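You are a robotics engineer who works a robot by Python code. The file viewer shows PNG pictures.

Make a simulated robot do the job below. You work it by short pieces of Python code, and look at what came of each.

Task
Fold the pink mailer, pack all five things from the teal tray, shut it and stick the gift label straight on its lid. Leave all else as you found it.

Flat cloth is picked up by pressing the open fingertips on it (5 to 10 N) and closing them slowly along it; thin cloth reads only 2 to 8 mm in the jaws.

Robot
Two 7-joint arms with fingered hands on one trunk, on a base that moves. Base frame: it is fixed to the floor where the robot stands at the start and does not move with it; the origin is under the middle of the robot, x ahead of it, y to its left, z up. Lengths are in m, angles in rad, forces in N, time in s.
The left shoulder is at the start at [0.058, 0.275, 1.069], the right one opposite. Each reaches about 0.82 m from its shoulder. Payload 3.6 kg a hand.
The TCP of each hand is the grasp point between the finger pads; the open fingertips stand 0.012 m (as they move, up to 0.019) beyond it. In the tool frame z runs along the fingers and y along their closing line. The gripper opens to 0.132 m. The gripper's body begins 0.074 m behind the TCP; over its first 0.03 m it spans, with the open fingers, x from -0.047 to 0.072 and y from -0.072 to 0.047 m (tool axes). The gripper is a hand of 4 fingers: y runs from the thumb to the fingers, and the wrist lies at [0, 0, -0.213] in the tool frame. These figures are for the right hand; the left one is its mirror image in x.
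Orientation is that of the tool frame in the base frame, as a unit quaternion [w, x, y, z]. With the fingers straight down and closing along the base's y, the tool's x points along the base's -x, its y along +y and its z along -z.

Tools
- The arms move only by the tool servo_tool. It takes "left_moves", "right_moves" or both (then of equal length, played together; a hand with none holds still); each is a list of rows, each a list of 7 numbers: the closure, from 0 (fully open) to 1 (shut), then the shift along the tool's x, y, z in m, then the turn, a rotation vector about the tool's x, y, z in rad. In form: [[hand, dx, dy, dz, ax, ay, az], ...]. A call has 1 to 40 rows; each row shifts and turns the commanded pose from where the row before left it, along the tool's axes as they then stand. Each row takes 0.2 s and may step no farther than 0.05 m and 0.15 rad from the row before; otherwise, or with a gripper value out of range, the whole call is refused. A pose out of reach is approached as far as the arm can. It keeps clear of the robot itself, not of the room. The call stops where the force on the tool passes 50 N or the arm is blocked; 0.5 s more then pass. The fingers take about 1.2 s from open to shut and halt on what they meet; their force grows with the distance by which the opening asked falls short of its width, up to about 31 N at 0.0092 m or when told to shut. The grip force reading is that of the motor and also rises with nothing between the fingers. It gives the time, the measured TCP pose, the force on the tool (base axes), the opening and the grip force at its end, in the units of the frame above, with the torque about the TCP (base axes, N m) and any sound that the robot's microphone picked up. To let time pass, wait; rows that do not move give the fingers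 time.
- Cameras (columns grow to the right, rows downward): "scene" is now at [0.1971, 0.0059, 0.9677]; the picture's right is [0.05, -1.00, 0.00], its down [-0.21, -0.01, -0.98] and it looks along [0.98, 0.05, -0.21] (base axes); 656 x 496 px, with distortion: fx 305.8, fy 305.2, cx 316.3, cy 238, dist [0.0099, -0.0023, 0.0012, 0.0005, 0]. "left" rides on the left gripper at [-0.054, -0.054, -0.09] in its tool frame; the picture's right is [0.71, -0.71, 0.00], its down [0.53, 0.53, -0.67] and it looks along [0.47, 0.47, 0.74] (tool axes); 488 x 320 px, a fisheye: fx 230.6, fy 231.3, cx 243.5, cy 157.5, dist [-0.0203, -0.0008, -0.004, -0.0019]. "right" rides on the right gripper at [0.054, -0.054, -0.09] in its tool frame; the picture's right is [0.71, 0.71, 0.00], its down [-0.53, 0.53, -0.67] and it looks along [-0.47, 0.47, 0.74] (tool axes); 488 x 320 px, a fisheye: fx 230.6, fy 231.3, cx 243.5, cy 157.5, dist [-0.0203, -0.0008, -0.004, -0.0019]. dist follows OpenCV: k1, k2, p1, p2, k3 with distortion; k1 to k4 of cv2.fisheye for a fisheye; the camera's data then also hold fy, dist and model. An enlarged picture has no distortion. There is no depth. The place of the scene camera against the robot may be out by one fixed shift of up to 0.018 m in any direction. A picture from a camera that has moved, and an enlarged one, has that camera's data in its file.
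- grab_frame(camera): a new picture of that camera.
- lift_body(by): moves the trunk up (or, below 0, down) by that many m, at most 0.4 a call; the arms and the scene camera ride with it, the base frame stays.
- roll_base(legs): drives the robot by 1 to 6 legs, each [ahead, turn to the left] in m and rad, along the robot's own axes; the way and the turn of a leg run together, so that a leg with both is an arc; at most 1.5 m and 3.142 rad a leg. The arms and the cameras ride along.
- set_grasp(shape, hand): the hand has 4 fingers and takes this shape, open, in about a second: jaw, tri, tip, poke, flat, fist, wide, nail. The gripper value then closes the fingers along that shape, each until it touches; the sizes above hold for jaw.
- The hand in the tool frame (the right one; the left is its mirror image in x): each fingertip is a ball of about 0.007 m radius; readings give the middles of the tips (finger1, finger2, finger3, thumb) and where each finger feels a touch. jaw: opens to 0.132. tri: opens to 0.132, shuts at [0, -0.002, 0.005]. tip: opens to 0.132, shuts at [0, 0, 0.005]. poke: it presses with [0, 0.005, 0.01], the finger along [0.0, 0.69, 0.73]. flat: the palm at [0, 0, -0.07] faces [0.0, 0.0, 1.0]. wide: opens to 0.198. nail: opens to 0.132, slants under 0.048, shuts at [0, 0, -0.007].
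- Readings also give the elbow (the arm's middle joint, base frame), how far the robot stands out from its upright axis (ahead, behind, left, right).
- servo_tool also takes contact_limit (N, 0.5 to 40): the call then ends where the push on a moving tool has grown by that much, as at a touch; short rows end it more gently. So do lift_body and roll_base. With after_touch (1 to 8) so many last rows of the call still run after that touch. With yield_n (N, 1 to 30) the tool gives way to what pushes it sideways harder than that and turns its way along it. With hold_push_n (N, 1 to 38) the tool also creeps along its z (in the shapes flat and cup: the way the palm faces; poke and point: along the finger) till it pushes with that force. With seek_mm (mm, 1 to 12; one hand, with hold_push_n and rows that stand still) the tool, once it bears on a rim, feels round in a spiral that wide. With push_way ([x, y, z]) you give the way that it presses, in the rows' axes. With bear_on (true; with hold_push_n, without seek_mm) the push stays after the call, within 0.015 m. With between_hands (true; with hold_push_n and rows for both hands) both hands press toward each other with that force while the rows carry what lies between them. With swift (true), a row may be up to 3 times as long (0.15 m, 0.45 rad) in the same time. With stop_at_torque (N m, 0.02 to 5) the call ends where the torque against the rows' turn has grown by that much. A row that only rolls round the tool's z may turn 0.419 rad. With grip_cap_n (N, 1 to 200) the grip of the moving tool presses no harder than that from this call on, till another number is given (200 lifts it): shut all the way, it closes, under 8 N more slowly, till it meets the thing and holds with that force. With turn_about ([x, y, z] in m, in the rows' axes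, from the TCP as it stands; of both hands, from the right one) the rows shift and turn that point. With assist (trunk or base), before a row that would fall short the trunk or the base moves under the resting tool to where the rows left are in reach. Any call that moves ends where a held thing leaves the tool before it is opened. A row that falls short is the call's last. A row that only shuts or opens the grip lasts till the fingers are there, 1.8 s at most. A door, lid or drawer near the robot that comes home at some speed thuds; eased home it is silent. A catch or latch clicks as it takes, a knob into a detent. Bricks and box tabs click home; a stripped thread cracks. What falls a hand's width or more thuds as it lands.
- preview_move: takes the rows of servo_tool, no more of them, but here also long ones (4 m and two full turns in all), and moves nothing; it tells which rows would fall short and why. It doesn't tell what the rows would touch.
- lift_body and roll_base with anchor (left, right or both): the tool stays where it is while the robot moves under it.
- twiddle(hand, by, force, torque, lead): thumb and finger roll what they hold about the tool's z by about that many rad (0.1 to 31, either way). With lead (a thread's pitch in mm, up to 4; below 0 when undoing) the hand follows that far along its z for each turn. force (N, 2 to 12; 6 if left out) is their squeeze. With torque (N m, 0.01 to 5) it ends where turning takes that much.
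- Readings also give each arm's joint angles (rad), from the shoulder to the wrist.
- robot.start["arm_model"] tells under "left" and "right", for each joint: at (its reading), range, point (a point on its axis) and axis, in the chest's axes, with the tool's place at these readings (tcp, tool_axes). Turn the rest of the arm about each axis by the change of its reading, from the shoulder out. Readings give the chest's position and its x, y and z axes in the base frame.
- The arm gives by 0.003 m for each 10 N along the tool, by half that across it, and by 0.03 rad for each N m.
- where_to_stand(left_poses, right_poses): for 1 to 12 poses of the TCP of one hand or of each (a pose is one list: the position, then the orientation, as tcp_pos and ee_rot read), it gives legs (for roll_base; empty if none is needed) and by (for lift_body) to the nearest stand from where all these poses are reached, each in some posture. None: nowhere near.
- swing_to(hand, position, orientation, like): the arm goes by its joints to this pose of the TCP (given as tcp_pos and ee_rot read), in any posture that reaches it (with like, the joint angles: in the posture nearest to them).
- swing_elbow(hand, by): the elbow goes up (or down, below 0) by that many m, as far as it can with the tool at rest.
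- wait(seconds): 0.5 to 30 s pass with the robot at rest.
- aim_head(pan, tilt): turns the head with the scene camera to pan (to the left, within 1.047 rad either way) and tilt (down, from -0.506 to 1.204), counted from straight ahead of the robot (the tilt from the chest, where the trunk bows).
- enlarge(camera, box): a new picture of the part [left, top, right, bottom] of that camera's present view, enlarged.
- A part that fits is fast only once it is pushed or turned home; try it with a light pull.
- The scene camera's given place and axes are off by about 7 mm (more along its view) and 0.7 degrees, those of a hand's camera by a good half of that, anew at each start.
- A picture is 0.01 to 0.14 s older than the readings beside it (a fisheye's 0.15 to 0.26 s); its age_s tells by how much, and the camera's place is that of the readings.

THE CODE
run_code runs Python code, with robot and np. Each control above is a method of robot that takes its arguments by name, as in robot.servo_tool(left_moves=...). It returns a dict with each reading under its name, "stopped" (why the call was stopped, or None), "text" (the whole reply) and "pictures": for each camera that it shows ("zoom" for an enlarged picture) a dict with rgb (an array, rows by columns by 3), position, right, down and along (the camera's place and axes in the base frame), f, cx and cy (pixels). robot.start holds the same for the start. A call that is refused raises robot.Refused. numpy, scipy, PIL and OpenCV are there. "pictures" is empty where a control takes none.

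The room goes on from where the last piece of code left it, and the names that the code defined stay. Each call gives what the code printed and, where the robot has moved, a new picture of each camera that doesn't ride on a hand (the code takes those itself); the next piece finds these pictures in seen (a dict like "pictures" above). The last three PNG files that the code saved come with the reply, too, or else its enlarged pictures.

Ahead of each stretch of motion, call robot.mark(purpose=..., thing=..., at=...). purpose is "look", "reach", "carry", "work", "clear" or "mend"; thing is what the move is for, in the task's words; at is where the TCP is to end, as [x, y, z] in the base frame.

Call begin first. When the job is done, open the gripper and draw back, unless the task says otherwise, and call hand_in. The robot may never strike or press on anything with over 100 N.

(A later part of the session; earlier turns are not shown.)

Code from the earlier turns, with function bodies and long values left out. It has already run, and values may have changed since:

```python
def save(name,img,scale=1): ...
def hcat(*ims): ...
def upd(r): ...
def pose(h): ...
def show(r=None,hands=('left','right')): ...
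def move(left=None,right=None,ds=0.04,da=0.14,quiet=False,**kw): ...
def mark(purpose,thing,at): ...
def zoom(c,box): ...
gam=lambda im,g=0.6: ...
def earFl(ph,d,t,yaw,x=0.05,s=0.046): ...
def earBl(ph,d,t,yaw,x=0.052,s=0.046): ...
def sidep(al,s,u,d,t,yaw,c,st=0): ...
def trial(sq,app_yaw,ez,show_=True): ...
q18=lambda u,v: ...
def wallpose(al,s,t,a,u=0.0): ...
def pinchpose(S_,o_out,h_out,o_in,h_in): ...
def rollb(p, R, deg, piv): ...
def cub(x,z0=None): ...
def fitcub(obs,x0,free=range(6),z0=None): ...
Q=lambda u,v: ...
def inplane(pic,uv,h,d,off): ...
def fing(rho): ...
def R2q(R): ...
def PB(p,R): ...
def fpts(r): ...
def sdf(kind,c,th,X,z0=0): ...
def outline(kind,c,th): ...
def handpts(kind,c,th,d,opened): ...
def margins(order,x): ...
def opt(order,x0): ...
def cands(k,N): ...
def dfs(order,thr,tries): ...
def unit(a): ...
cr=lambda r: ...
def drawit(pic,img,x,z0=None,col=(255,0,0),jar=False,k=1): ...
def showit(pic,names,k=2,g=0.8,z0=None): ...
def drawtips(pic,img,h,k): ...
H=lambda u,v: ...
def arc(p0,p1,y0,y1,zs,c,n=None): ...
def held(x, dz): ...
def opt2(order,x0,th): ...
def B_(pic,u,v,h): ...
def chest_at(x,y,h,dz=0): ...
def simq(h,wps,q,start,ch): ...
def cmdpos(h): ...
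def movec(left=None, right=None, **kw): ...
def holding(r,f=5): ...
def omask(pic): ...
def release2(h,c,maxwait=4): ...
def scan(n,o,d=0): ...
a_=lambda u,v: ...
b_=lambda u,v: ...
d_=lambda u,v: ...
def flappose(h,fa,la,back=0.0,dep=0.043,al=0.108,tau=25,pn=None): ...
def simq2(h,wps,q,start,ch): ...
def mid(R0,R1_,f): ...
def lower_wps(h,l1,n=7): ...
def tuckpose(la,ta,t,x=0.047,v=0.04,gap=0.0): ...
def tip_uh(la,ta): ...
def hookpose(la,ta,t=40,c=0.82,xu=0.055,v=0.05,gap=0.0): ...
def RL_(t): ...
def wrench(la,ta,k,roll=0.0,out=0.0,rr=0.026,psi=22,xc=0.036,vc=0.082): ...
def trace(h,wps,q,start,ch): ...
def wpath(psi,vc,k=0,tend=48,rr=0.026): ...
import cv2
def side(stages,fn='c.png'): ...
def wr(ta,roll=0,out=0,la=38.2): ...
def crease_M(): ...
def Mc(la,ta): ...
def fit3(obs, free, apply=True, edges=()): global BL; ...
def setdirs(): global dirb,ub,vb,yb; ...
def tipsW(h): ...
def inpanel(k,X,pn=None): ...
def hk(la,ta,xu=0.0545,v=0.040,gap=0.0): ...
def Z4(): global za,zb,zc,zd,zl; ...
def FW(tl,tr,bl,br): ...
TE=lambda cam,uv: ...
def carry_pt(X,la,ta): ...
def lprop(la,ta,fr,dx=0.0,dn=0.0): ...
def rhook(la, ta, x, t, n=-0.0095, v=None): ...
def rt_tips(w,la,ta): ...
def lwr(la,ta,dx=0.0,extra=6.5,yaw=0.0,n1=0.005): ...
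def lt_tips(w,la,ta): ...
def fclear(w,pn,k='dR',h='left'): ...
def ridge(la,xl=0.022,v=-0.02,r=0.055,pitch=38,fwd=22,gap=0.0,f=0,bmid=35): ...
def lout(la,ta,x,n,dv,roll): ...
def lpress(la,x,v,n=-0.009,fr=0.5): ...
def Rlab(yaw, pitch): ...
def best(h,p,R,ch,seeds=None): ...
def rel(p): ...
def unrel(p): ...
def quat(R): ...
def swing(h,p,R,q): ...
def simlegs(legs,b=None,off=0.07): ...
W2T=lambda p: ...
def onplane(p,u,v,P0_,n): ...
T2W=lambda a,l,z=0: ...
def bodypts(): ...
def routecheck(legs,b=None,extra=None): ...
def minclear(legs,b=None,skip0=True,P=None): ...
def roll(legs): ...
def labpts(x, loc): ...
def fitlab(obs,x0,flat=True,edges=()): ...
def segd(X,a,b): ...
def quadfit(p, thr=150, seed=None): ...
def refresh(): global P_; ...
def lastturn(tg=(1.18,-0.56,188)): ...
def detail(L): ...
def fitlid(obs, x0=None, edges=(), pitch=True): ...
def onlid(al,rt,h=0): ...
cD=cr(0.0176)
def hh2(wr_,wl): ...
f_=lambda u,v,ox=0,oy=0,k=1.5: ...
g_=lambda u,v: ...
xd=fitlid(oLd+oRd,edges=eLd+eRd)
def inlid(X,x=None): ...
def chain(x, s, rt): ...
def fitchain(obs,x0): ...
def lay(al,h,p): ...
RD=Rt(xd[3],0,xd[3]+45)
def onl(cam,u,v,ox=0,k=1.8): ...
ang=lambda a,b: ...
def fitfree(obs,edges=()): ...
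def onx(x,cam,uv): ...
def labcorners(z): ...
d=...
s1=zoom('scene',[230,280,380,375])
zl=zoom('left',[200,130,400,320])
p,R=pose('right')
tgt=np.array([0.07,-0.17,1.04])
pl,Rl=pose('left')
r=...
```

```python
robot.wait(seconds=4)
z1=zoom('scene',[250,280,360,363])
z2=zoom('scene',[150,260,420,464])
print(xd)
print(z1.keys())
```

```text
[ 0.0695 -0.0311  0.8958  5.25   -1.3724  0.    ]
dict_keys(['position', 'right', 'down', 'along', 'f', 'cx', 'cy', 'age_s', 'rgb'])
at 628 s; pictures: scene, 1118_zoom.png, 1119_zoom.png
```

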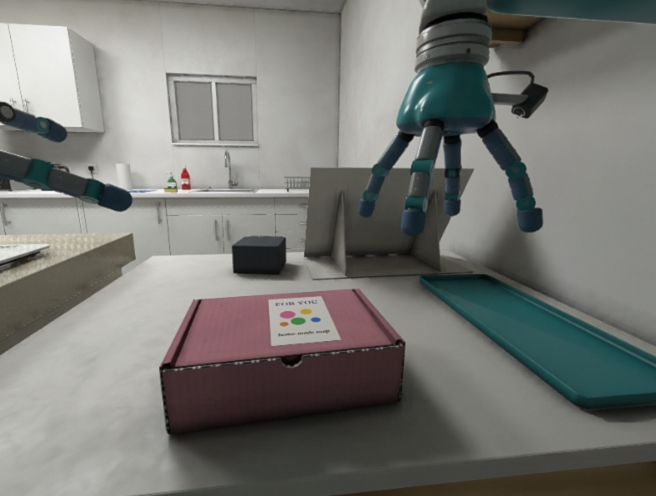

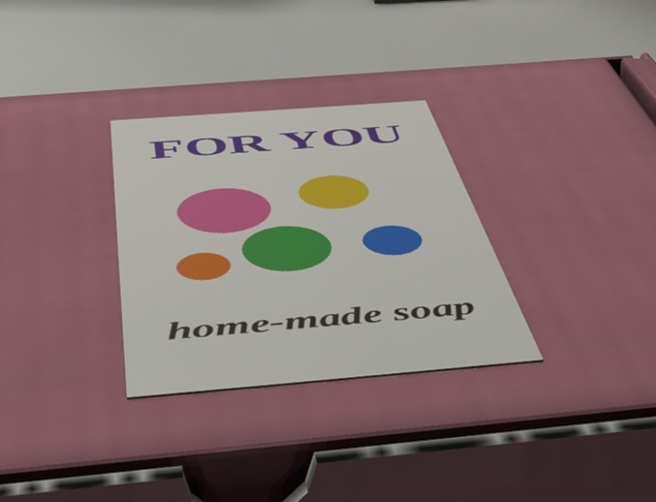

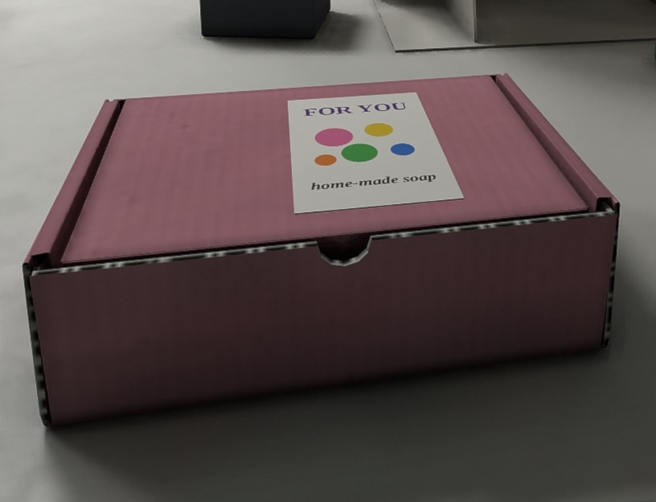

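```python
lid=np.array([onx(xd,z2,uv) for uv in [(125,100),(489,75),(588,209),(62,262)]])
lab=np.array([onx(xd,z1,uv) for uv in [(110,121),(426,100),(543,359),(127,397)]])
print('lid',(lid*1000).round(1)); print('label',(lab*1000).round(1))
def ang(P):
    a=[]
    for i,j in ((3,0),(2,1)):
        d=P[j]-P[i]; a.append(np.degrees(np.arctan2(d[1],d[0])))
    for i,j in ((0,1),(3,2)):
        d=P[j]-P[i]; a.append(np.degrees(np.arctan2(-d[0],d[1])))
    return np.round(a,1)
print(ang(lid),ang(lab),'diff',ang(lab).mean()-ang(lid).mean())
print('centre offset mm',((lab.mean(0)-lid.mean(0))*1000).round(1))
```

```text
lid [[ 141100. -110000.]
 [ 140800.  106600.]
 [  -8400.  104600.]
 [  -6200. -109700.]]
label [[124400. -18900.]
 [123400.  56400.]
 [  9600.  54000.]
 [ 10800. -20700.]]
[-0.1  0.8  0.1  0.6] [0.9 1.2 0.8 0.9] diff 0.6000000000000001
centre offset mm [  225. 19825.]
at 628 s; pictures: none, as the robot has not moved
```

Request:
hand_in()

```text
Handed in.
```

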